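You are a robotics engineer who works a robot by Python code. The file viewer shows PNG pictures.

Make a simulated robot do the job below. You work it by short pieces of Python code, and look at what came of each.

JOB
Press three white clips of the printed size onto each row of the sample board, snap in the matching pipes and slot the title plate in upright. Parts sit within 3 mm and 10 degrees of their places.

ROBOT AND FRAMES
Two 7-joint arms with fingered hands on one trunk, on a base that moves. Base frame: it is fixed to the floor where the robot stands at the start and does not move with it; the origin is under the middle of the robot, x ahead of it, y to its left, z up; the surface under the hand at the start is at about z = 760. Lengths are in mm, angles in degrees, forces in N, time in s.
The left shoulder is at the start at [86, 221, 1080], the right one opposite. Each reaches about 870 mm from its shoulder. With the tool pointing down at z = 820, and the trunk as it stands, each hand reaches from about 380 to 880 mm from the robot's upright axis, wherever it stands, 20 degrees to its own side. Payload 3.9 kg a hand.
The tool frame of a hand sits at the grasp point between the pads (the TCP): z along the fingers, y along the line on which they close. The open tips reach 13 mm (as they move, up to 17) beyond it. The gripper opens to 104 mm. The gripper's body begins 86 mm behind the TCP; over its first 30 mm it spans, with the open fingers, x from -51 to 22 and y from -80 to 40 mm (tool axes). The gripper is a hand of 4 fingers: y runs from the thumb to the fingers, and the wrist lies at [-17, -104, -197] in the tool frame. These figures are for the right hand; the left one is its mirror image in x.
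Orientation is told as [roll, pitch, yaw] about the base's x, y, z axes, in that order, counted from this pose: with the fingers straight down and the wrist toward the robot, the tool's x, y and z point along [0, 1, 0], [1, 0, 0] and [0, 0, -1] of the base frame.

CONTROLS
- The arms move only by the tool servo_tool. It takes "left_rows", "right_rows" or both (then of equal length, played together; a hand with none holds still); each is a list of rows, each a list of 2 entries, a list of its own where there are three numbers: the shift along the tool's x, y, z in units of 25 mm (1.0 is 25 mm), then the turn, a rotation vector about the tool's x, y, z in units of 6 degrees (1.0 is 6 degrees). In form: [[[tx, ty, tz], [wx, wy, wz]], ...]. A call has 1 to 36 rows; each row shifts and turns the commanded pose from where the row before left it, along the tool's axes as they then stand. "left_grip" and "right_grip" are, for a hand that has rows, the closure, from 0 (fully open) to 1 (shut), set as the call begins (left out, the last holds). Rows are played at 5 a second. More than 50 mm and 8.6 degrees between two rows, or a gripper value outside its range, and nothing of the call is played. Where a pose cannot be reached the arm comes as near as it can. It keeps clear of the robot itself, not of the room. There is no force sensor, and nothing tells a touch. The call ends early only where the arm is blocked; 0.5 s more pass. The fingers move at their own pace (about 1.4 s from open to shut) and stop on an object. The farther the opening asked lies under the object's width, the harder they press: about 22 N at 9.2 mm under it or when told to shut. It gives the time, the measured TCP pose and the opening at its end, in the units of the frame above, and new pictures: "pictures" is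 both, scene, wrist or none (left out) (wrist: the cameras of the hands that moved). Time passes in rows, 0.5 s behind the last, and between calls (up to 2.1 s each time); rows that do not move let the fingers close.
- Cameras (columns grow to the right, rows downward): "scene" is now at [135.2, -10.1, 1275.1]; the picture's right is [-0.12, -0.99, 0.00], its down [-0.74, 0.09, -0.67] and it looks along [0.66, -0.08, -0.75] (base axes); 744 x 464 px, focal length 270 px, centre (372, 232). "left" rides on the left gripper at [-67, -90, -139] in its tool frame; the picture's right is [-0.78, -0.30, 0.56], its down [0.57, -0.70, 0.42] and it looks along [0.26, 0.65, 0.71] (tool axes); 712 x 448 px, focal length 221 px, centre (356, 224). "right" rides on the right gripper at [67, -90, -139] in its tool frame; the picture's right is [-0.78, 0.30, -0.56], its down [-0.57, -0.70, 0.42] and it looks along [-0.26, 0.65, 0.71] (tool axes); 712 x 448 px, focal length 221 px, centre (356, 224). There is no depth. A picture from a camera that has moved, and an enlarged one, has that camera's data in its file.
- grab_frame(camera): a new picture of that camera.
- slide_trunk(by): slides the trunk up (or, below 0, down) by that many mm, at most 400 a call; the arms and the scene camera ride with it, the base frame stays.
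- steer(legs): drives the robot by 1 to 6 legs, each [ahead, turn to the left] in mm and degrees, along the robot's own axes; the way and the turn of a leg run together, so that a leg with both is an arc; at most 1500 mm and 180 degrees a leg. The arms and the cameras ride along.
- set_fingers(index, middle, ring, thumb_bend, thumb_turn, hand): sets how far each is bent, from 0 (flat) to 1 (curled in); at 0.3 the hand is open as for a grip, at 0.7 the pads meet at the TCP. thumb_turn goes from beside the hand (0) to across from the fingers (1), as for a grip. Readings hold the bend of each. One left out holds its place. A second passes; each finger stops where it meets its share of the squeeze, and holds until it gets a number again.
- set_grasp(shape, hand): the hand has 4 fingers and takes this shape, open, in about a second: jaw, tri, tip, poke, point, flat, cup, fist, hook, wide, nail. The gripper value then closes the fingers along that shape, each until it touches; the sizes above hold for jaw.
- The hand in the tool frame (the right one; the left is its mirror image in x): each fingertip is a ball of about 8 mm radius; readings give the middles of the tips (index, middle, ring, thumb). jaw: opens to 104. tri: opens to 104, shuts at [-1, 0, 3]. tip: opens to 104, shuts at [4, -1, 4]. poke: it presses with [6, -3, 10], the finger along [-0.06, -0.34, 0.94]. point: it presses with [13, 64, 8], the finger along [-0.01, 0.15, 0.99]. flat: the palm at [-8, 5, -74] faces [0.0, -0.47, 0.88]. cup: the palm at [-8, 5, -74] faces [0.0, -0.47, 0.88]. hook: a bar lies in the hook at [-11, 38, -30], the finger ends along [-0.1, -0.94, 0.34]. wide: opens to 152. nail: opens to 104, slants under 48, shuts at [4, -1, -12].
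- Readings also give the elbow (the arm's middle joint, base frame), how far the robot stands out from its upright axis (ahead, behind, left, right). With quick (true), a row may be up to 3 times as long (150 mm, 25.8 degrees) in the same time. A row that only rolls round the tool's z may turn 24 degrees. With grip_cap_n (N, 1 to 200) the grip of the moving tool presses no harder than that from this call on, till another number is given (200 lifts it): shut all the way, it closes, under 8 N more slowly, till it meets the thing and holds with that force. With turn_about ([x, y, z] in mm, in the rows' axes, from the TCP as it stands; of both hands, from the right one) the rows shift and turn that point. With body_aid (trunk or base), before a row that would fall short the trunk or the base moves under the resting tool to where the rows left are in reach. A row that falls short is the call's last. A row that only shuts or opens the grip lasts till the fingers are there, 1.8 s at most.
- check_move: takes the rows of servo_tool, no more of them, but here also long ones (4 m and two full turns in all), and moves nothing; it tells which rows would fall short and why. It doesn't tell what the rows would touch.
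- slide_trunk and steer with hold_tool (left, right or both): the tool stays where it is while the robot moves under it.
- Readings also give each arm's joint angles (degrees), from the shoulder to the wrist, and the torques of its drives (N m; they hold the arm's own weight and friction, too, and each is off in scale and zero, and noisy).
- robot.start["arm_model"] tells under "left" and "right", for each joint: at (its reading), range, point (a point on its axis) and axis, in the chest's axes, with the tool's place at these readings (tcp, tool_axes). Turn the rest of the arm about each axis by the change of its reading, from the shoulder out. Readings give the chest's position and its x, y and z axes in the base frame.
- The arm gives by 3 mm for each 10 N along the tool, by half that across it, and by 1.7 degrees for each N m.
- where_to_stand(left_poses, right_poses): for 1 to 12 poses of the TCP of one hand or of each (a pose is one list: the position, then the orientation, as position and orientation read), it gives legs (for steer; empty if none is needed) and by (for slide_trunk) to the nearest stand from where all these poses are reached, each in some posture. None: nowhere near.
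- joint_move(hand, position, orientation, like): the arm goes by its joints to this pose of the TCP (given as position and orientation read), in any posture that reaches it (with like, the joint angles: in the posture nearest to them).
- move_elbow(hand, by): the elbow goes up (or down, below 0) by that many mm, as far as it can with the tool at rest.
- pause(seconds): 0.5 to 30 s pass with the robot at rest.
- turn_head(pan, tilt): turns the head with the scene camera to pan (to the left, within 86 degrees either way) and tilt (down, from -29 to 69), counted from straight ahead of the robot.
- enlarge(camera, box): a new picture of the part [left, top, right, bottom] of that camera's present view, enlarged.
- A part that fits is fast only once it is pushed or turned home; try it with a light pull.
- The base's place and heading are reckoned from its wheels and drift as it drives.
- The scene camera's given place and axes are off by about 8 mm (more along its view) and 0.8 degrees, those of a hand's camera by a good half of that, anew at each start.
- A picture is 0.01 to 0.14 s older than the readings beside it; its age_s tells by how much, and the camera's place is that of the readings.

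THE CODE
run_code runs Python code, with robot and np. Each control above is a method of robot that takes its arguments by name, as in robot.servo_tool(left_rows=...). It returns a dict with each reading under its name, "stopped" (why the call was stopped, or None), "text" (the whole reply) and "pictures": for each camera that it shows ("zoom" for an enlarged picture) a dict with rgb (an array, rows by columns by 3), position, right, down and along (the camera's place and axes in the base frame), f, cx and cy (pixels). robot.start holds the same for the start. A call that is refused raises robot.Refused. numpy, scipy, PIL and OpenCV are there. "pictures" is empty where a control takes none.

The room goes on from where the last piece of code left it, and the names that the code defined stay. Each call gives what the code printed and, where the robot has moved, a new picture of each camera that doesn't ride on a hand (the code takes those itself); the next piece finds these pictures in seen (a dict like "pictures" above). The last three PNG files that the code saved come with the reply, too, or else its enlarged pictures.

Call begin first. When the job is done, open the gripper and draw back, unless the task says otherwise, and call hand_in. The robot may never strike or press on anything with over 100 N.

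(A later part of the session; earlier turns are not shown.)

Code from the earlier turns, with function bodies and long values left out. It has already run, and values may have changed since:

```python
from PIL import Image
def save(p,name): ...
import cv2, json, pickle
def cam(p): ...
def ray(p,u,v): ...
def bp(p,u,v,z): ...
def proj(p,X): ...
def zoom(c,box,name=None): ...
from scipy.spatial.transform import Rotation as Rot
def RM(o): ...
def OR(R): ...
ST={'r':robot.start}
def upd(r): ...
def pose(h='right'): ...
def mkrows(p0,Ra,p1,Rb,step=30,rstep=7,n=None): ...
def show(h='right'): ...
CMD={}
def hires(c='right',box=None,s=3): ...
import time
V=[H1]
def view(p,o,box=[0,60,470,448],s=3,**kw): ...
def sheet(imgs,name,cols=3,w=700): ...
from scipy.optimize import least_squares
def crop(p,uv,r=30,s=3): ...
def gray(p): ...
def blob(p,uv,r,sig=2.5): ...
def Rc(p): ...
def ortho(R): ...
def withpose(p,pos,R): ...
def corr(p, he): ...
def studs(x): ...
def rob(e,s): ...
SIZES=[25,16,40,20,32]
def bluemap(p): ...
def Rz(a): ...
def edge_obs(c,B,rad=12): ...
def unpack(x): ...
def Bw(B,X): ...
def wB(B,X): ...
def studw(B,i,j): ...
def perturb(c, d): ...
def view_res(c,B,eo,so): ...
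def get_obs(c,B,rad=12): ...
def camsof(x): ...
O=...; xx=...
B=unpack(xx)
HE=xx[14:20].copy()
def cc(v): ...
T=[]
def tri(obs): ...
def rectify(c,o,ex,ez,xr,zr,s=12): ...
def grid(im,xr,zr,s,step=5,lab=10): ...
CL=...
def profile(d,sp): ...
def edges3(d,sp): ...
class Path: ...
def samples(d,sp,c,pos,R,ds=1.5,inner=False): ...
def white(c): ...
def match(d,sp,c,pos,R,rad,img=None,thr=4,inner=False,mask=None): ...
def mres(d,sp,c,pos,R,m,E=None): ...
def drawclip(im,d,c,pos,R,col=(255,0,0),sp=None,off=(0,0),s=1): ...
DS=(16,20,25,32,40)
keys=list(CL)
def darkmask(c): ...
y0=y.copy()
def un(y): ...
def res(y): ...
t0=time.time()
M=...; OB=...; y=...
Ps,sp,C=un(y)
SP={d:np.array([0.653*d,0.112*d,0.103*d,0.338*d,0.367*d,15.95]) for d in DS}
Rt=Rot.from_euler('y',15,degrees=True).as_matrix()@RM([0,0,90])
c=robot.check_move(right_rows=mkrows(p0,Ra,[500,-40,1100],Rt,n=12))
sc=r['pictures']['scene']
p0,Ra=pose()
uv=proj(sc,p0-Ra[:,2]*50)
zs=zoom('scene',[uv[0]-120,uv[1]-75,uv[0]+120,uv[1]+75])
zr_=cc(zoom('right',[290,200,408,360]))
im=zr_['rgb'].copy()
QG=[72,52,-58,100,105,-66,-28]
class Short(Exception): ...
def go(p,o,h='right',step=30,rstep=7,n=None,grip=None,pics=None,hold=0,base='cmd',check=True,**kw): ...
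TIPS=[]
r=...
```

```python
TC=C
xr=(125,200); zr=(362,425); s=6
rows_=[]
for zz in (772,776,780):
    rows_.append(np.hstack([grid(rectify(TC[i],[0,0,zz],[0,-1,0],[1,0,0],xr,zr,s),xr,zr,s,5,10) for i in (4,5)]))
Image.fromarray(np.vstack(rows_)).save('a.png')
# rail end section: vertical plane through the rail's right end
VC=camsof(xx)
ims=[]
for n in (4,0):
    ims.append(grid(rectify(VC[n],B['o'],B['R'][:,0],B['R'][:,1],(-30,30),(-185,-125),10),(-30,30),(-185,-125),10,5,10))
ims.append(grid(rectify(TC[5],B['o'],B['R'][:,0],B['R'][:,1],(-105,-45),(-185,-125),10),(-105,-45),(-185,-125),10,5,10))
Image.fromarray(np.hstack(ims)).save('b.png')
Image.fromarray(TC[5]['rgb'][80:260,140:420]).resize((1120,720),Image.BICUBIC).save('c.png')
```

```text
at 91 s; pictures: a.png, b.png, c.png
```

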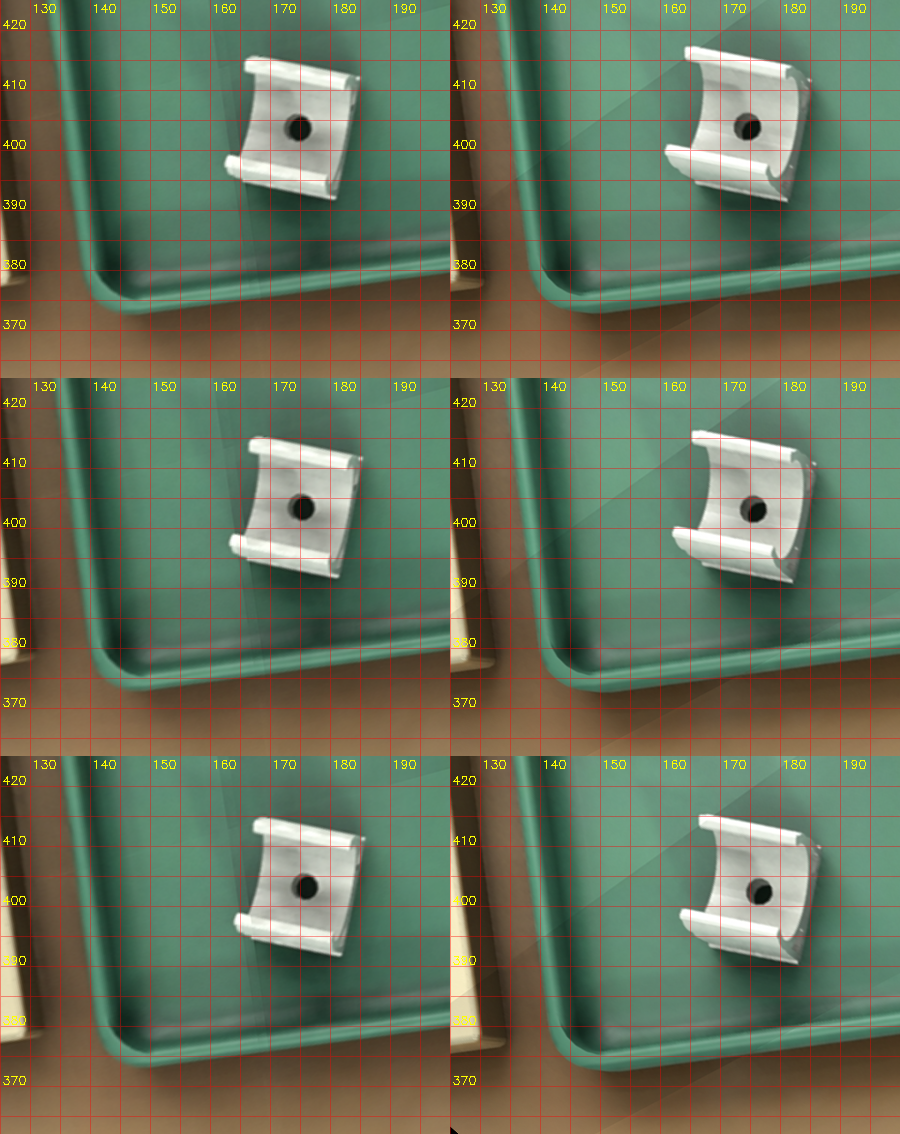

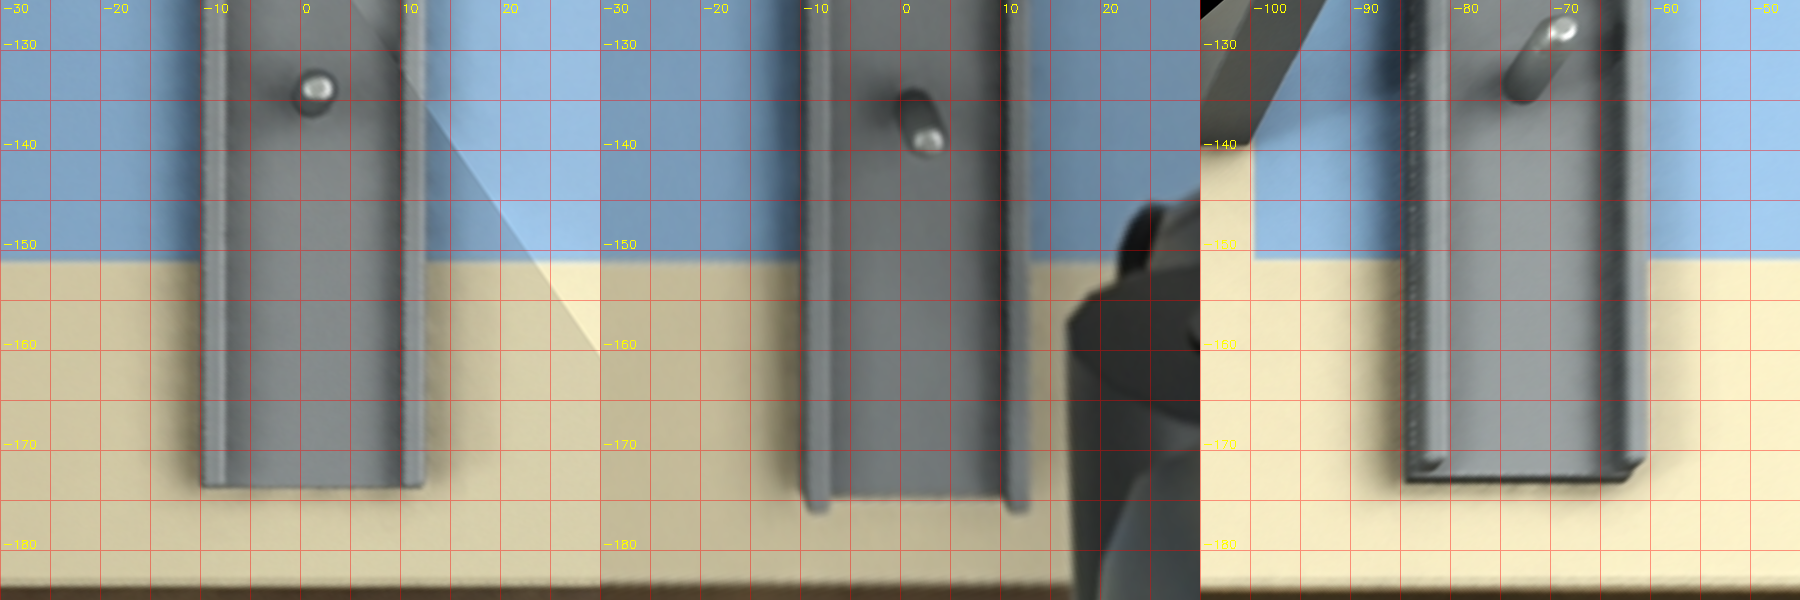

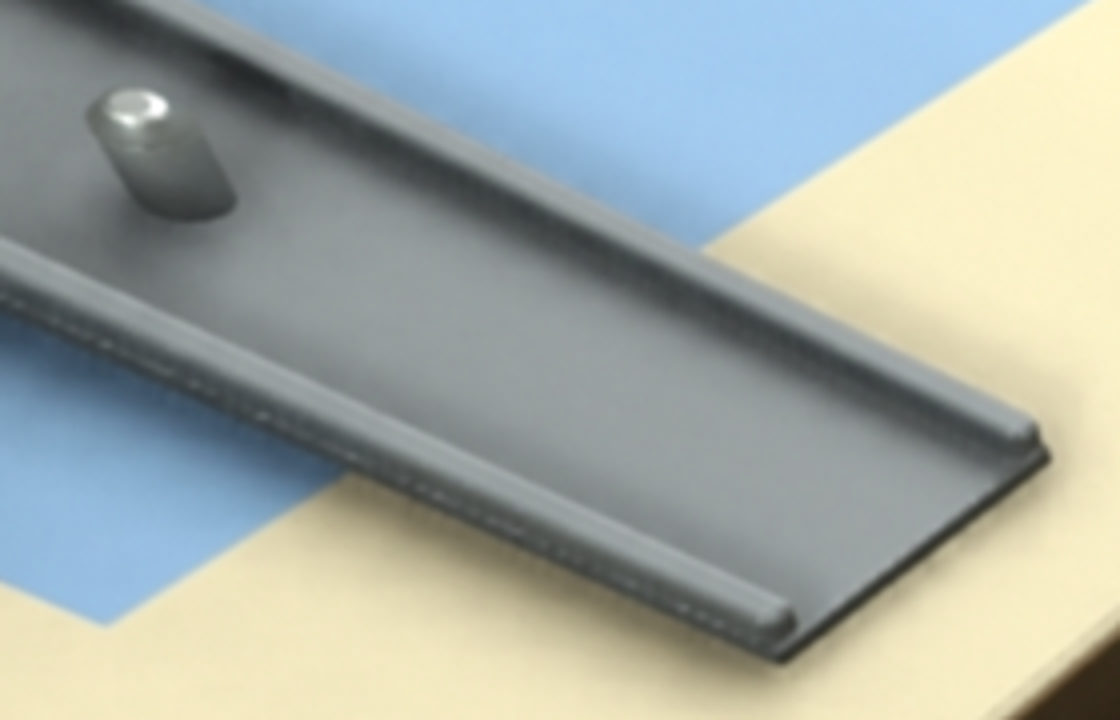

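```python
ST3={(i,j):np.array([(i-1)*B['a']+1,B['vs'][j],B['hs'][j]]) for i in range(3) for j in range(5)}
sk=list(ST3)
def studw(B,i,j): return Bw(B,B['st'][(i,j)])
def unpack2(x):
    return dict(o=x[0:3].copy(),R=Rz(x[3]),yaw=x[3],vs=[x[4],x[5],0,x[6],x[7]],ws=np.array(SIZES)*x[8]+x[9],L=x[10],st={k:x[17+3*i:20+3*i] for i,k in enumerate(sk)})
x2=np.concatenate([xx[0:4],xx[5:9],[1,0,200],HE,np.concatenate([ST3[k] for k in sk]),xx[22:]])
def cams2(x): return [perturb(corr(v,x[11:17]),x[62+6*n:68+6*n]) for n,v in enumerate(V)]
def res(x):
    B=unpack2(x); C=cams2(x)
    return np.concatenate([view_res(c,B,*O[n]) for n,c in enumerate(C)]+[x[11:14]/4,[(x[8]-1)/0.001],(x[62:].reshape(-1,6)/np.array([.7,.7,.7,.1,.1,.1])).ravel()])
for it in range(2):
    B2=unpack2(x2); O=[get_obs(c,B2,8) for c in cams2(x2)]
    x2=least_squares(res,x2,max_nfev=15).x
B2=unpack2(x2); print(x2[:17]); print(x2[17:62].reshape(-1,3)); print(x2[62:].reshape(-1,6))
for n,c in enumerate(cams2(x2)): print(n,len(O[n][0]),len(O[n][1]),view_res(c,B2,*O[n]).std())
```

```text
[ 501.43   75.13  774.      7.61  124.26   67.01  -69.5  -133.75    1.      0.15  199.17    1.65   -0.79    5.48   -0.08    0.29   -0.25]
[[ -73.5   123.73    9.25]
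 [ -73.74   66.83    6.69]
 [ -73.72   -0.01    9.48]
 [ -73.75  -69.57    7.25]
 [ -73.76 -133.76    9.36]
 [   1.67  124.08    8.72]
 [   1.46   66.97    6.62]
 [   1.5     0.03    9.54]
 [   1.38  -69.64    7.69]
 [   1.35 -133.67    9.71]
 [  76.81  124.31    8.41]
 [  76.78   67.1     6.6 ]
 [  76.6     0.07    9.37]
 [  76.32  -69.61    8.1 ]
 [  76.46 -133.96    9.39]]
[[-0.1  -0.03 -0.38  0.02  0.01 -0.04]
 [-0.25 -1.08  0.27 -0.07  0.04 -0.03]
 [-0.83  1.21 -0.06  0.08  0.07  0.03]
 [ 0.07 -0.89 -1.1  -0.04 -0.01 -0.01]
 [ 0.71  0.67 -0.71  0.06 -0.03  0.01]
 [-0.64 -0.58  0.   -0.05  0.06  0.07]
 [-0.02 -0.08  1.2   0.01 -0.04 -0.08]
 [ 0.3   0.79 -0.76  0.04  0.01  0.  ]
 [ 0.24 -0.38  0.58  0.02 -0.04  0.02]
 [-0.15 -0.56  0.22 -0.03  0.01 -0.05]
 [ 0.25  0.64 -0.17  0.02 -0.02  0.06]
 [ 0.42  0.29  0.91 -0.03  0.04  0.01]]
0 116 13 0.21361550974651522
1 120 13 0.26029384935257305
2 126 13 0.17833612959228273
3 129 9 0.23468877666216487
4 134 10 0.3308237405281562
5 112 12 0.39808960592618314
6 107 8 0.2912196387739977
7 85 8 0.4268969262880776
8 128 14 0.3186115508735952
9 136 14 0.25153993548041065
10 120 11 0.2771343656357046
11 119 13 0.3667974194050195
at 91 s; pictures: none, as the robot has not moved
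```

```python
HEo=HE.copy(); HE=x2[11:17].copy(); B=B2
B['tgt']={(i,j):np.array([1.45+75.1*(i-1),B['vs'][j],1.5]) for i in range(3) for j in range(5)}
B['sh']=[8.8,6.6,9.5,7.7,9.5]
def uncorr(c,he):
    R=Rc(c)@Rot.from_rotvec(he[3:6],degrees=True).as_matrix().T; return withpose(c,c['position']-R@he[:3],R)
T=[cc(uncorr(t_,HEo)) for t_ in T]
y[45]+=1.2; y0[46:76]=np.concatenate([SP[d] for d in DS])
def res(y):
    Ps,sp,C=un(y); E={d:list(edges3(d,sp[d]))[:2] for d in DS}
    out=[rob(mres(CL[k][0],None,C[n],*Ps[k],m,E[CL[k][0]]),1.0)*0.7 for n,k,m in M]
    out+=[view_res(c,B,*OB[n])*0.7 for n,c in enumerate(C)]
    return np.concatenate(out+[(y[76:].reshape(-1,6)/np.array([.7,.7,.7,.1,.1,.1])).ravel(),(y[46:76]-y0[46:76])/0.3])
for rad in (6,4):
    Ps,sp,C=un(y); M=[]; OB=[get_obs(c,B,8) for c in C]
    for n,c in enumerate(C):
        for k in keys:
            m=match(CL[k][0],sp[CL[k][0]],c,*Ps[k],rad,mask=c['mask'])
            if m: M.append((n,k,m))
    y=least_squares(res,y,max_nfev=8).x
Ps,sp,TC=un(y); ZF=y[45]; print(ZF); print(y[76:].reshape(-1,6))
for d in DS: print(d,sp[d],sp[d]/d)
for k in keys: CL[k]=[CL[k][0]]+list(y[3*keys.index(k):3*keys.index(k)+3])
def tips(w): return np.array([7.4+0.04*w,w/2+7,4.1]),np.array([0,-(w/2+9),3.0])
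def handballs(w):
    ti,tt=tips(w); pip=np.array([11.5,30+0.27*w,-30]); 
    caps=[(ti,ti+[.5,8,-10],8,8.5),(ti+[.5,8,-10],pip,8.5,9),(pip,[13,36,-72],9,10),(tt,tt+[0,-11,-15],8,9.5),(tt+[0,-11,-15],[0,-(w/4+34),-48],9.5,11),([0,-(w/4+34),-48],[0,-28,-90],11,15),([-11,37,-30],[-11,5,-28],9,9),([-32,35,-37],[-31,0,-36],9,9)]
    return np.array([list(np.array(a,float)*(1-t)+np.array(b,float)*t)+[r1*(1-t)+r2*t] for a,b,r1,r2 in caps for t in np.linspace(0,1,6)])
GH={16:11.5,20:13,25:16,32:24,40:30}   # grasp height over the clip's base
def gw(d): return 2*(0.627*d if GH[d]<0.62*d else 0.605*d)
def slant(w): return np.degrees(np.arctan2(7.4+0.04*w,w+16))
def grasp_pose(d,pos,a,psi=None):
    w=gw(d); ti,tt=tips(w); R=RM([0,0,a-slant(w)]); return np.array(pos)+[0,0,GH[d]]-R@((ti+tt)/2),R
TRAY=np.array([[373,-139.5],[399,-338],[778,-289],[752,-91.]])
def boxd(X,pos,a,hx,hy,h):
    q=(X-pos)@Rz(a); q[:,2]-=h/2; return np.linalg.norm(np.clip(np.abs(q)-[hx,hy,h/2],0,None),axis=1)
def clear(k,a,present,op=10):
    d,x,y_,_=CL[k]; p,R=grasp_pose(d,[x,y_,ZF],a); hb=handballs(gw(d)+op); X=p+hb[:,:3]@R.T; best=(99,None)
    for k2 in present:
        if k2==k: continue
        d2=CL[k2][0]; dd=(boxd(X,np.array([CL[k2][1],CL[k2][2],ZF]),CL[k2][3],.64*d2,8,1.2*d2)-hb[:,3]).min()
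        if dd<best[0]: best=(round(dd,1),k2)
    for i in range(4):
        a_,b_=TRAY[i],TRAY[(i+1)%4]; e=b_-a_; L=np.linalg.norm(e); m=(a_+b_)/2+np.array([-e[1],e[0]])/L*2
        dd=(boxd(X,np.array([*m,ZF]),np.degrees(np.arctan2(e[1],e[0])),L/2,2,10.5)-hb[:,3]).min()
        if dd<best[0]: best=(round(dd,1),'rim')
    return best
for k in keys:
    a=CL[k][3]; opts=[q for q in (a-180,a,a+180) if -70<q<175]
    print(k,np.round(CL[k],1),[(round(q),clear(k,q,keys)) for q in opts])
```

```text
766.7691780985417
[[ 1.03  1.04  0.39 -0.   -0.03 -0.03]
 [ 0.26  0.27  0.16  0.03  0.01 -0.02]
 [-0.5  -0.26  0.02  0.05 -0.04 -0.03]
 [-1.01  0.21  0.33  0.    0.03  0.02]
 [ 1.2   0.22  0.74  0.05 -0.02 -0.03]
 [ 0.74  1.41 -0.51 -0.01  0.05 -0.01]]
16 [10.5   1.86  1.64  5.58  5.87 15.91] [0.66 0.12 0.1  0.35 0.37 0.99]
20 [13.13  2.31  2.05  6.74  7.4  15.91] [0.66 0.12 0.1  0.34 0.37 0.8 ]
25 [16.42  2.8   2.62  8.52  9.08 15.92] [0.66 0.11 0.1  0.34 0.36 0.64]
32 [20.75  3.47  3.36 10.57 11.54 16.09] [0.65 0.11 0.11 0.33 0.36 0.5 ]
40 [26.16  4.51  4.19 13.51 14.83 15.97] [0.65 0.11 0.1  0.34 0.37 0.4 ]
1 [  16.   404.4 -172.7  -11.2] [(-11, (np.float64(-5.9), 'rim')), (169, (np.float64(-6.7), 'rim'))]
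2 [  16.   451.  -150.5  -55.2] [(-55, (np.float64(-6.4), 'rim')), (125, (np.float64(-7.5), 'rim'))]
3 [  40.   460.4 -214.7   76.4] [(76, (np.float64(16.3), 5))]
4 [  32.   426.8 -313.     5.6] [(6, (np.float64(6.2), 'rim'))]
5 [  20.   507.1 -183.   -24. ] [(-24, (np.float64(-0.6), 7)), (156, (np.float64(1.4), 7))]
6 [  25.   525.5 -254.3  -16.6] [(-17, (np.float64(12.3), 8)), (163, (np.float64(11.3), 8))]
7 [  40.   559.6 -169.5   52. ] [(52, (np.float64(9.5), 9))]
8 [  20.   592.8 -258.    14.8] [(15, (np.float64(-1.2), 11))]
9 [  40.   622.4 -177.     6. ] [(6, (np.float64(0.3), 7))]
10 [  25.   631.5 -136.6   50.1] [(50, (np.float64(-5.0), 9))]
11 [  32.   635.8 -278.9  -80.9] [(99, (np.float64(6.7), 'rim'))]
12 [  20.   653.4 -211.    89.6] [(90, (np.float64(-2.3), 9))]
13 [  32.   708.9 -206.5  -68.6] [(-69, (np.float64(24.1), 15)), (111, (np.float64(25.0), 15))]
14 [  25.   745.1 -154.5  -85. ] [(95, (np.float64(2.6), 'rim'))]
15 [  16.   756.1 -269.8  -13.4] [(-13, (np.float64(-5.9), 'rim')), (167, (np.float64(-5.6), 'rim'))]
at 91 s; pictures: none, as the robot has not moved
```

```python
SP={d:np.array([0.654*d,0.113*d,0.104*d,0.338*d,0.367*d,15.95]) for d in DS}
def camnow(c='right'):
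    return cc(robot.grab_frame(camera=c)['pictures'][c])
CT=None
def camtool():
    global CT
    if CT is None:
        c=camnow(); p0,Ra=pose(); CT=(Ra.T@(c['position']-p0),Ra.T@Rc(c))
    return CT
def campred():
    p0,Ra=pose(); t,Rr=camtool()
    return withpose(dict(f=221.4,cx=356.,cy=224.),p0+Ra@t,Ra@Rr)
def zoomat(X,half,c0=None):
    """enlarge around world point X; half = half height in mm"""
    c0=c0 or campred(); uv=proj(c0,X); hh=max(37,half*c0['f']/((X-c0['position'])@c0['along'])); hw=hh*712/448
    u=np.clip(uv[0],hw,712-hw); v=np.clip(uv[1],hh,448-hh)
    return cc(zoom('right',[u-hw,v-hh,u+hw,v+hh]))
def handmask(c,thr=72):
    a=cv2.GaussianBlur(np.asarray(c['rgb']),(0,0),1.5).astype(np.float32); m=(a.max(2)<thr)&((a[...,1]-a[...,0])<16)
    k=max(5,int(c['f']/75))|1
    m=cv2.morphologyEx(m.astype(np.uint8),cv2.MORPH_OPEN,cv2.getStructuringElement(cv2.MORPH_ELLIPSE,(2*k+1,2*k+1)))
    return cv2.dilate(m,np.ones((k,k),np.uint8))>0
def fitclip(d,cs,pos,R,sig,rads=(16,8,4,3),inner=False):
    """sig: prior sigmas (x,y,z mm, rx,ry,rz deg; world axes)"""
    if isinstance(cs,dict): cs=[cs]
    sp=SP[d]; E=list(edges3(d,sp))[:2]; x=np.zeros(6); sig=np.array(sig,float); pos=np.array(pos,float); cen=R@np.array([0,0,GH[d]])
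    def P(x):
        dR=Rot.from_rotvec(x[3:],degrees=True).as_matrix(); return pos+cen+x[:3]-dR@cen,dR@R
    for c in cs:
        white(c)
        if 'mask' not in c: c['mask']=handmask(c)
    for rad in rads:
        ms=[(c,match(d,sp,c,*P(x),rad,mask=c['mask'],inner=inner and rad<5,thr=2.5)) for c in cs]; ms=[(c,m) for c,m in ms if m]
        f=lambda x: np.concatenate([rob(mres(d,sp,c,*P(x),m,E),max(1,rad/4))*0.7 for c,m in ms]+[x/sig])
        x=least_squares(f,x).x
    e=np.concatenate([mres(d,sp,c,*P(x),m,E) for c,m in ms])
    return P(x)+(dict(n=len(e),tot=sum(m['tot'] for c,m in ms),inl=int((abs(e)<1.5).sum()),med=round(float(np.median(abs(e))),2)),)
def yawof(R): return np.degrees(np.arctan2(R[1,0],R[0,0]))
def overlay(c,d,pos,R,name=None,s=1.5,tipsw=False):
    im=cv2.resize(np.asarray(c['rgb']),None,fx=s,fy=s); drawclip(im,d,c,pos,R,s=s)
    if name: Image.fromarray(im).save(name)
    return im
def gripfor(w): return float(np.clip(1-w/103.5,0,1))
def settle(t=0.5): upd(robot.pause(seconds=t))
def fine(p,R,tol=0.8,it=3,h='right'):
    """bring the reading to p by shifting the command"""
    for i in range(it):
        e=np.array(p)-pose(h)[0]
        if np.abs(e).max()<tol: break
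        go(CMD[h][0]+e*0.85,R,h=h,n=1,hold=1)
    return np.array(p)-pose(h)[0]
k=6; d,x_,y_,a=CL[k]; cp=np.array([x_,y_,ZF])
pg,Rg=grasp_pose(d,cp,a); print(pg,OR(Rg))
go([560,-200,900],[0,0,20],grip=gripfor(gw(d)+14)); show()
go(pg+[0,0,50],Rg); settle(); show()
c=zoomat(cp+[0,0,12],35); pos,R,info=fitclip(d,c,cp,Rz(a),[3,3,.3,.01,.01,5]); print(pos,yawof(R),info); overlay(c,d,pos,R,'a.png');
```

```text
[ 524.41 -258.55  786.32] [  0.     0.   -27.19]
t 93.7 right [559.9, -202.1, 899.5] [-0.1, 0.0, 19.8] w 43.9 q [56.2, 85.6, -56.3, 128.0, 66.1, -55.8, 44.9] elb [202.8, -484.2, 1099.4]
t 96.0 right [524.4, -257.7, 835.7] [0.2, 0.0, -27.0] w 44.0 q [46.3, 83.4, -61.2, 133.8, 40.0, -79.3, 97.2] elb [196.1, -489.1, 1077.6]
[ 525.   -253.99  766.75] -16.719963234233088 {'n': 118, 'tot': 118, 'inl': 118, 'med': 0.29}
at 96 s; pictures: scene, a.png
```

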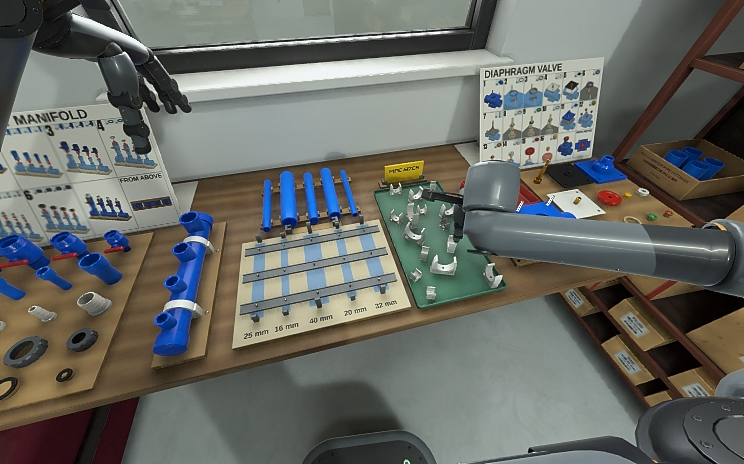

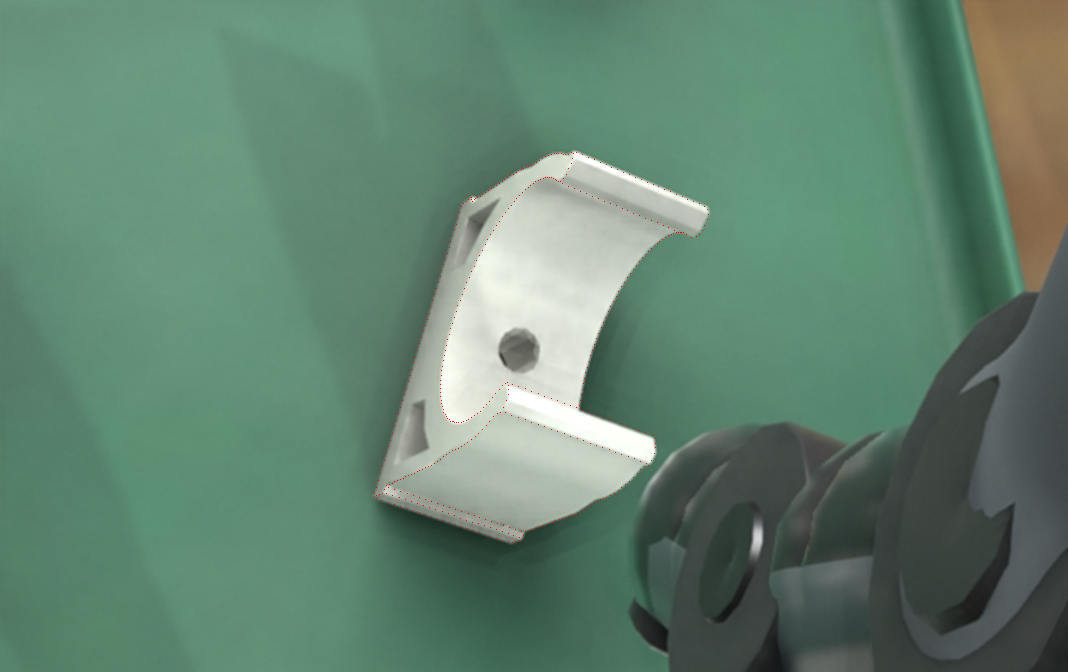

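```python
GH={16:11,20:12,25:13.5,32:19,40:25}
def gw(d): return 2*0.627*d
def intool(pos,R):
    p0,Ra=pose(); return Ra.T@(pos-p0),Ra.T@R
def fromtool(t,Rt):
    p0,Ra=pose(); return p0+Ra@t,Ra@Rt
def tipsinclip(pos,R):
    p0,Ra=pose(); f=np.array(ST['r']['right_fingertips']); return ((p0+f[[0,3]]@Ra.T)-pos)@R
cp=pos; a=yawof(R); pg,Rg=grasp_pose(d,cp,a)
go(pg+[0,0,22],Rg,step=15); show(); print(fine(pg+[0,0,22],Rg))
go(CMD['right'][0]+[0,0,-22],Rg,step=8,hold=1); show(); print(pg-pose()[0])
c=zoomat(cp+[0,0,12],35); pos,R,info=fitclip(d,c,cp,Rz(a),[3,3,.3,.01,.01,5]); print(pos,yawof(R),info); overlay(c,d,pos,R,'a.png')
print(tipsinclip(pos,R))
```

```text
t 96.9 right [524.2, -258.5, 805.8] [0.2, 0.0, -27.0] w 44.0 q [43.4, 81.2, -63.5, 132.0, 34.8, -77.6, 98.7] elb [197.6, -488.5, 1062.4]
[-0.28  0.2  -0.  ]
t 97.9 right [524.5, -259.5, 784.2] [0.2, 0.0, -27.0] w 44.0 q [41.5, 79.5, -65.0, 130.3, 31.4, -76.3, 99.6] elb [197.1, -487.8, 1048.0]
[-0.58  1.2  -0.4 ]
[ 525.79 -254.28  766.92] -16.741222274986328 {'n': 110, 'tot': 110, 'inl': 99, 'med': 0.2}
[[ 30.17  -1.31  12.71]
 [-30.18   0.46  14.28]]
at 98 s; pictures: scene, a.png
```

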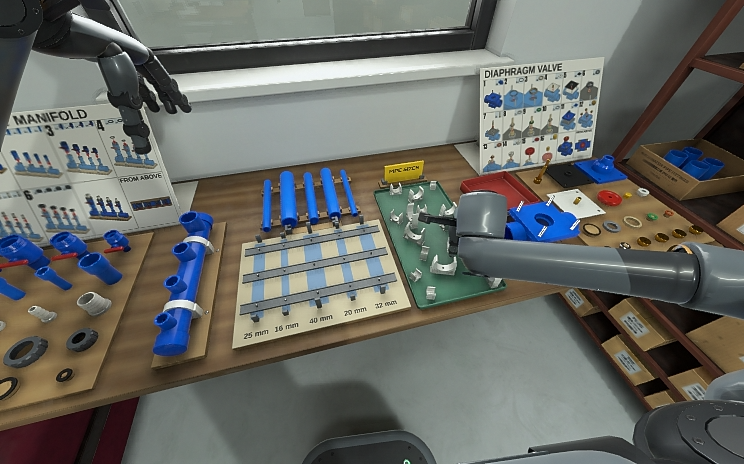

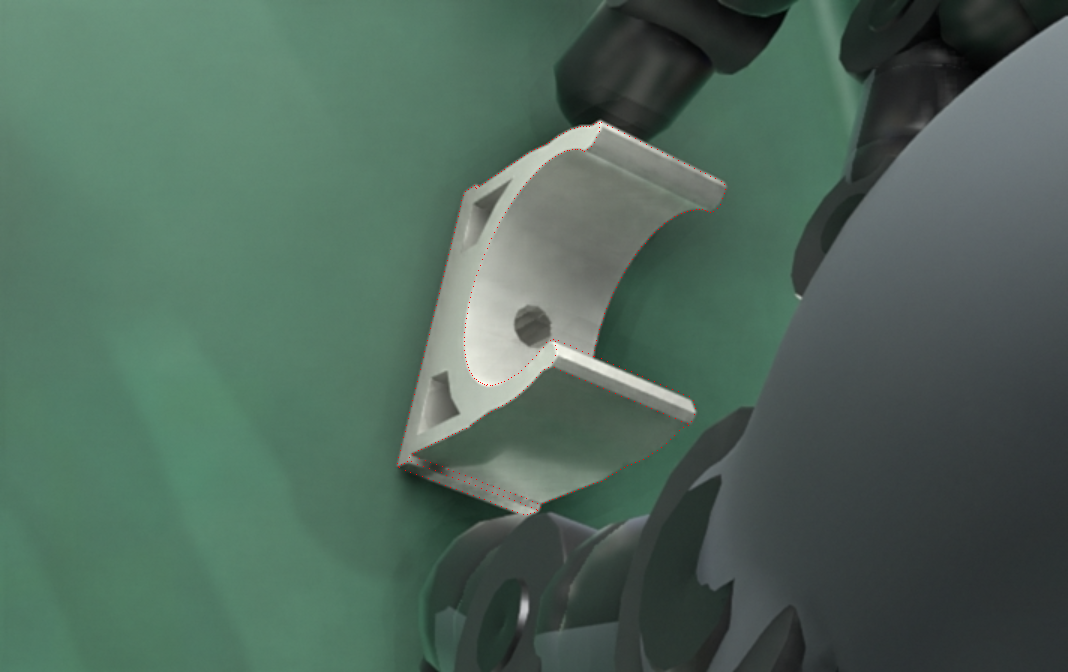

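```python
def inhand(d,t,Rt,sig=[1.5,1.5,1.5,4,4,4],half=None,rads=(14,7,4,3)):
    pos,R=fromtool(t,Rt); c=zoomat(pos+R@[0,0,0.5*d],half or max(30,d*1.0))
    pos,R,info=fitclip(d,c,pos,R,sig,rads=rads,inner=True)
    return intool(pos,R)+(c,pos,R,info)
def eul(R): return Rot.from_matrix(R).as_euler('xyz',degrees=True)
t,Rt=intool(pos,R); print(t,eul(R))
r=go(*CMD['right'],grip=1.0,hold=3); show(); print(r['right_fingertips'])
t,Rt,c,pos,R,info=inhand(d,t,Rt,[2,2,.3,2,2,4]); print(t,pos,eul(R),info); i1=overlay(c,d,pos,R); print(tipsinclip(pos,R))
go(CMD['right'][0]+[0,0,25],Rg,step=8,hold=1); show()
t,Rt,c,pos,R,info=inhand(d,t,Rt,[1.5,1.5,.7,4,4,4]); print(t,pos,eul(R),info); i2=overlay(c,d,pos,R); print(tipsinclip(pos,R))
Image.fromarray(np.vstack([i1,i2])).save('a.png')
```

```text
[ 5.17 -1.22 17.29] [ -0.    -0.   -16.74]
t 99.8 right [524.3, -259.5, 784.5] [0.2, 0.0, -27.0] w 24.6 q [41.5, 79.5, -65.0, 130.3, 31.4, -76.3, 99.6] elb [197.1, -487.8, 1048.0]
[[8.3, 19.6, 4.2], [-11.0, -2.5, -53.7], [-29.8, -5.6, -62.5], [-3.7, -20.9, 2.6]]
[ 3.25 -2.51 17.18] [ 523.56 -255.41  767.33] [ -1.13   0.06 -10.03] {'n': 170, 'tot': 200, 'inl': 160, 'med': 0.36}
[[ 22.6   -1.92  12.98]
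 [-19.65  -1.62  14.5 ]]
t 100.9 right [523.9, -258.4, 807.9] [0.2, 0.0, -27.0] w 24.6 q [43.0, 81.4, -62.6, 132.2, 35.1, -77.8, 98.3] elb [196.9, -488.2, 1062.9]
[ 2.1  -1.52 16.8 ] [ 523.52 -255.78  791.11] [ -0.87  -0.11 -11.54] {'n': 172, 'tot': 198, 'inl': 159, 'med': 0.38}
[[ 22.02   0.11  12.58]
 [-20.33   1.1   14.84]]
at 101 s; pictures: scene, a.png
```

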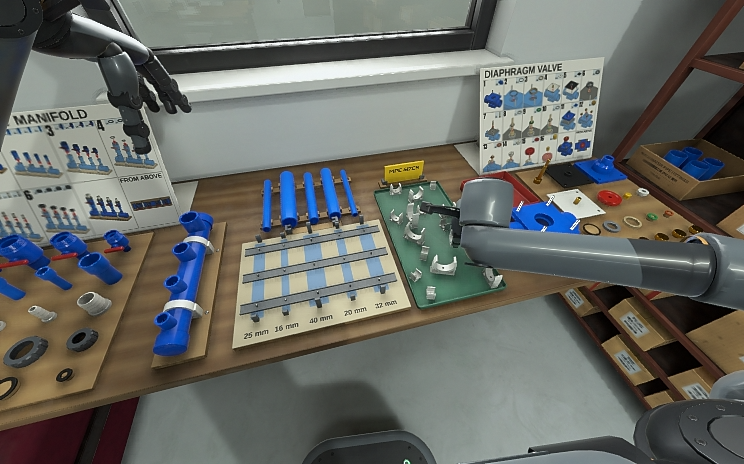

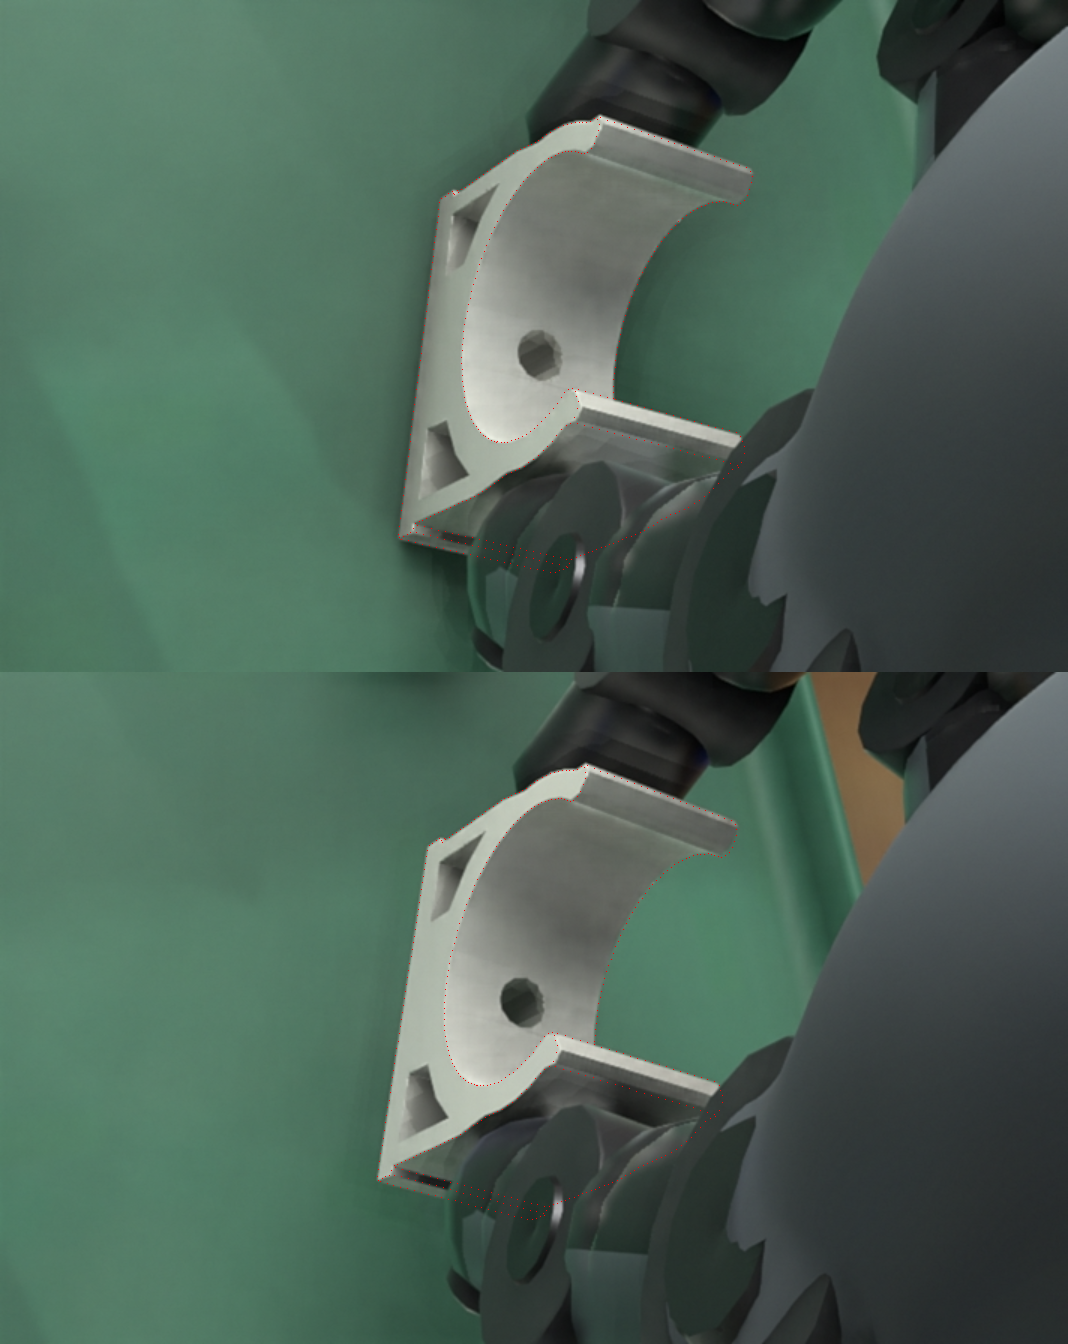

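```python
def locate(box=(130,152,365,446),rad=10):
    h=cc(hires('right',list(box),3)); bluemap(h); blob(h,(100,100),5); x=np.zeros(6); sig=np.array([1,1,1,.12,.12,.12])
    for rd in (rad+4,rad):
        eo,so=get_obs(perturb(h,x),B,rd)
        x=least_squares(lambda x:np.concatenate([view_res(perturb(h,x),B,eo,so),x/sig]),x).x
    c=perturb(h,x); return x,c,(len(eo),len(so),round(float(view_res(c,B,eo,so).std()),2))
def truepose(x):
    """tool pose in the board-consistent frame"""
    c=perturb(campred(),x); t,Rr=camtool(); Ra=Rc(c)@Rr.T
    return c['position']-Ra@t,Ra
def cliptarget(i,j,h,Rnow):
    Rw=B['R']@Rz(90)
    if Rnow[:,0]@Rw[:,0]<0: Rw=Rw@Rz(180)
    return Bw(B,B['tgt'][(i,j)]+[0,0,h]),Rw
def toolfor(pos,R,t,Rt):
    Ra=R@Rt.T; return pos-Ra@t,Ra
def measure(d,t,Rt,i,j,sig=[1,1,.5,3,3,3],name=None,verbose=True):
    t,Rt,c,pos,R,info=inhand(d,t,Rt,sig)
    x,hc,linfo=locate(); p0,Ra=truepose(x); pw,Rw=p0+Ra@t,Ra@Rt
    tp,tR=cliptarget(i,j,0,Rw); e=(pw-tp)@B['R']; er=Rot.from_matrix(Rw@tR.T).as_rotvec(degrees=True)@B['R']
    if verbose: print('clip-stud',e,'rot',er,'| t',t,info,linfo,x[:3])
    if name:
        im=overlay(c,d,pos,R); ct=perturb(c,x)
        for hh in (0,B['sh'][j]-1.5): cv2.circle(im,tuple(np.int32(proj(ct,tp+[0,0,hh])*1.5)),4,(0,0,255),1)
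        Image.fromarray(im).save(name)
    return t,Rt,e,er,x
i,j=0,0
go([520,-240,880],Rg); 
tp,tR=cliptarget(i,j,22,Rz(90)); pt,Rp=toolfor(tp,tR,t,Rt); print(pt,OR(Rp))
go([520,-100,890],[0,0,50]); go(pt+[0,0,50],Rp); go(pt,Rp,step=15); settle(); show()
t,Rt,e,er,x=measure(d,t,Rt,i,j,name='a.png')
```

```text
[414.56 189.82 814.25] [ 1.01  0.34 82.16]
t 109.1 right [415.1, 189.9, 812.6] [1.2, 0.5, 82.1] w 24.5 q [68.7, 25.9, -73.1, 110.0, 64.0, -56.3, 15.8] elb [362.0, -263.1, 996.2]
clip-stud [ 1.77 -0.06 19.94] rot [-0.83 -3.08 -4.17] | t [ 1.58 -0.32 16.65] {'n': 47, 'tot': 143, 'inl': 29, 'med': 0.75} (16, 2, 0.9) [ 0.62 -0.97 -0.57]
at 109 s; pictures: scene, a.png
```

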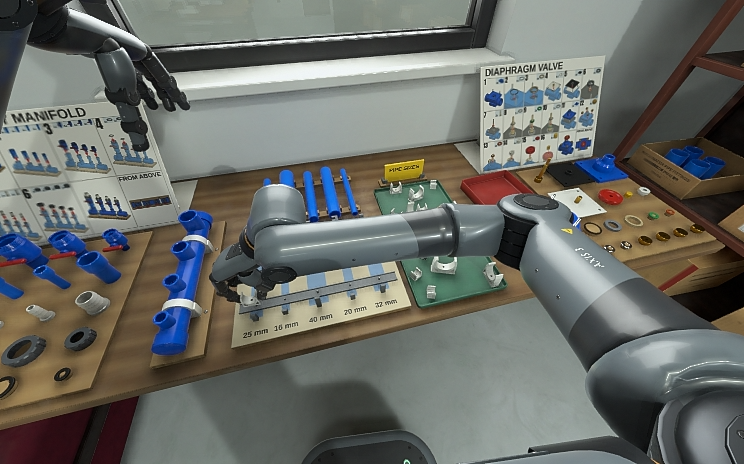

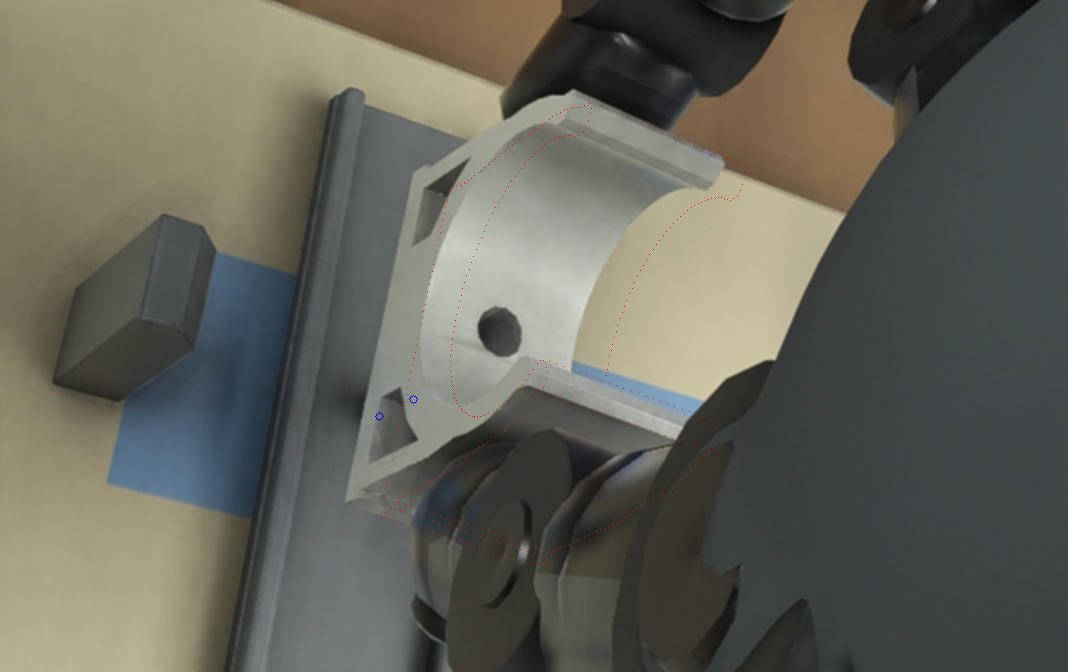

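```python
def colgrad(c):
    if 'gx' not in c:
        a=np.log(cv2.GaussianBlur(np.asarray(c['rgb']).astype(np.float32),(0,0),1.2)+25)
        c['gx']=cv2.Sobel(a,cv2.CV_32F,1,0,ksize=3)/8; c['gy']=cv2.Sobel(a,cv2.CV_32F,0,1,ksize=3)/8
    return c['gx'],c['gy']
def coarse(d,c,pos,R,rng=5,angs=(-6,-3,0,3,6)):
    """search image shift and yaw by edge response; returns shifted pose (kept at the same height)"""
    gx,gy=colgrad(c); sp=SP[d]; A,Bq,_,_=edges3(d,sp); best=(-1,)
    if 'mask' not in c: c['mask']=handmask(c)
    H,W=c['mask'].shape; z=(pos-c['position'])@c['along']; rp=int(rng*c['f']/z); st=2
    sh=np.arange(-rp,rp+1,st); SX,SY=np.meshgrid(sh,sh)
    for an in angs:
        Rr=Rz(an)@R; I,Tt,no,outer=samples(d,sp,c,pos,Rr,ds=1.5,inner=True)
        uv=proj(c,pos+(A[I]+(Bq[I]-A[I])*Tt[:,None])@Rr.T); tg=proj(c,pos+Bq[I]@Rr.T)-proj(c,pos+A[I]@Rr.T); tg/=np.linalg.norm(tg,axis=1)[:,None]+1e-9
        U=np.clip(np.int32(uv[:,0,None,None]+SX),0,W-1); Vv=np.clip(np.int32(uv[:,1,None,None]+SY),0,H-1)
        g=np.abs(gx[Vv,U]*tg[:,1,None,None,None]-gy[Vv,U]*tg[:,0,None,None,None]).max(-1)
        sc=(np.minimum(g,0.035)*~c['mask'][Vv,U]).mean(0); sc=cv2.GaussianBlur(sc.astype(np.float32),(0,0),0.8); q=np.unravel_index(sc.argmax(),sc.shape)
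        if sc.max()>best[0]: best=(sc.max(),Rr,SX[q],SY[q])
    cen=pos+[0,0,0.5*d]; uv=proj(c,cen)+[best[2],best[3]]
    return bp(c,uv[0],uv[1],cen[2])-[0,0,0.5*d],best[1]
def logimg(c):
    if 'lg' not in c: c['lg']=np.log(cv2.GaussianBlur(np.asarray(c['rgb']).astype(np.float32),(0,0),0.8)+25)*130
    return c['lg']
def match(d,sp,c,pos,R,rad,img=None,thr=2.5,inner=False,mask=None):
    if (pos-c['position'])@c['along']<30: return None
    I,Tt,no,outer=samples(d,sp,c,pos,R,inner=inner,ds=1.0); A,Bq,_,_=edges3(d,sp)
    X=pos+(A[I]+(Bq[I]-A[I])*Tt[:,None])@R.T; uv=proj(c,X)
    t=proj(c,pos+Bq[I]@R.T)-proj(c,pos+A[I]@R.T); t/=np.linalg.norm(t,axis=1)[:,None]+1e-9
    n=np.stack([t[:,1],-t[:,0]],1); g=logimg(c); H,W=g.shape[:2]
    ok=(uv[:,0]>rad+2)&(uv[:,0]<W-rad-2)&(uv[:,1]>rad+2)&(uv[:,1]<H-rad-2)
    if mask is not None: ok&=~mask[np.clip(uv[:,1].astype(int),0,H-1),np.clip(uv[:,0].astype(int),0,W-1)]
    if ok.sum()<4: return None
    I,Tt,uv,n,t=I[ok],Tt[ok],uv[ok],n[ok],t[ok]; ts=np.arange(-rad-1,rad+1.01,0.5)
    prof=np.mean([cv2.remap(np.asarray(c['sm']),np.float32(uv[:,0:1]-.5+ts*n[:,0:1]+k*t[:,0:1]),np.float32(uv[:,1:2]-.5+ts*n[:,1:2]+k*t[:,1:2]),cv2.INTER_LINEAR) for k in(-1.5,0,1.5)],0)
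    gr=np.sqrt((np.gradient(prof,axis=1)**2).mean(2))*2; gr=cv2.blur(gr,(3,1))
    sc=np.sqrt(gr)*np.exp(-0.5*(ts/(rad*0.9))**2); pk=np.zeros(gr.shape,bool); pk[:,1:-1]=(gr[:,1:-1]>=gr[:,2:])&(gr[:,1:-1]>=gr[:,:-2]); sc*=pk
    i=np.clip(sc.argmax(1),1,len(ts)-2); ar=np.arange(len(i))
    a,b,cc_=gr[ar,i-1],gr[ar,i],gr[ar,i+1]; off=np.clip(0.5*(a-cc_)/(a-2*b+cc_-1e-6),-1,1)*0.5
    good=(b>thr)&(sc.max(1)>0)
    if good.sum()<4: return None
    return dict(I=I[good],T=Tt[good],uv=(uv+n*(ts[i]+off)[:,None])[good],n=n[good],tot=len(I))
def fitclip(d,cs,pos,R,sig,rads=(8,5,3,3),inner=True,rng=5):
    if isinstance(cs,dict): cs=[cs]
    for c in cs:
        if 'sm' not in c: c['sm']=cv2.GaussianBlur(np.asarray(c['rgb']).astype(np.float32),(0,0),0.8)
        if 'mask' not in c: c['mask']=handmask(c)
    if rng: pos,R=coarse(d,cs[0],np.array(pos,float),R,rng)
    sp=SP[d]; E=list(edges3(d,sp))[:2]; x=np.zeros(6); sig=np.array(sig,float); pos=np.array(pos,float); cen=R@np.array([0,0,GH[d]])
    def P(x):
        dR=Rot.from_rotvec(x[3:],degrees=True).as_matrix(); return pos+cen+x[:3]-dR@cen,dR@R
    for rad in rads:
        ms=[(c,match(d,sp,c,*P(x),rad,mask=c['mask'],inner=inner,thr=2.0)) for c in cs]; ms=[(c,m) for c,m in ms if m]
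        f=lambda x: np.concatenate([rob(mres(d,sp,c,*P(x),m,E),max(0.7,rad/4))*0.6 for c,m in ms]+[x/sig])
        x=least_squares(f,x).x
    e=np.concatenate([mres(d,sp,c,*P(x),m,E) for c,m in ms])
    return P(x)+(dict(tot=sum(m['tot'] for c,m in ms),inl=int((abs(e)<1.2).sum()),med=round(float(np.median(abs(e))),2)),)
def inhand(d,t,Rt,sig=[2,2,.7,5,5,5],half=None,rng=5):
    pos,R=fromtool(t,Rt); c=zoomat(pos+R@[0,0,0.5*d],half or max(30,d*1.0))
    pos,R,info=fitclip(d,c,pos,R,sig,rng=rng)
    return intool(pos,R)+(c,pos,R,info)
t=np.array([2.1,-1.5,16.8]); Rt=intool(tp,tR)[1]
for n in range(4):
    t,Rt,c,pos,R,info=inhand(d,t,Rt); print(ST['r']['time'],t,eul(R),info,ST['r']['right_fingertips'][0],ST['r']['right_fingertips'][3],ST['r']['right_gripper_width']); settle(2)
overlay(c,d,pos,R,'a.png'); save(hires('right',[0,0,470,448],2),'b.png')
```

```text
109.1 [ 5.61 -1.12 16.73] [ 0.88  0.57 94.57] {'tot': 202, 'inl': 166, 'med': 0.3} [8.3, 19.6, 4.2] [-0.6, -21.5, 2.9] 24.5
111.1 [ 5.72 -1.2  16.62] [ 0.9   0.57 94.55] {'tot': 202, 'inl': 170, 'med': 0.28} [8.3, 19.6, 4.2] [-0.6, -21.5, 2.9] 24.5
113.1 [ 5.73 -1.21 16.59] [ 0.9   0.56 94.54] {'tot': 214, 'inl': 176, 'med': 0.28} [8.3, 19.6, 4.2] [-0.6, -21.5, 2.9] 24.5
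115.1 [ 5.2  -1.22 16.52] [ 0.72  0.68 95.95] {'tot': 206, 'inl': 171, 'med': 0.27} [8.3, 19.6, 4.2] [-1.0, -21.2, 1.7] 24.5
at 117 s; pictures: scene, a.png, b.png
```

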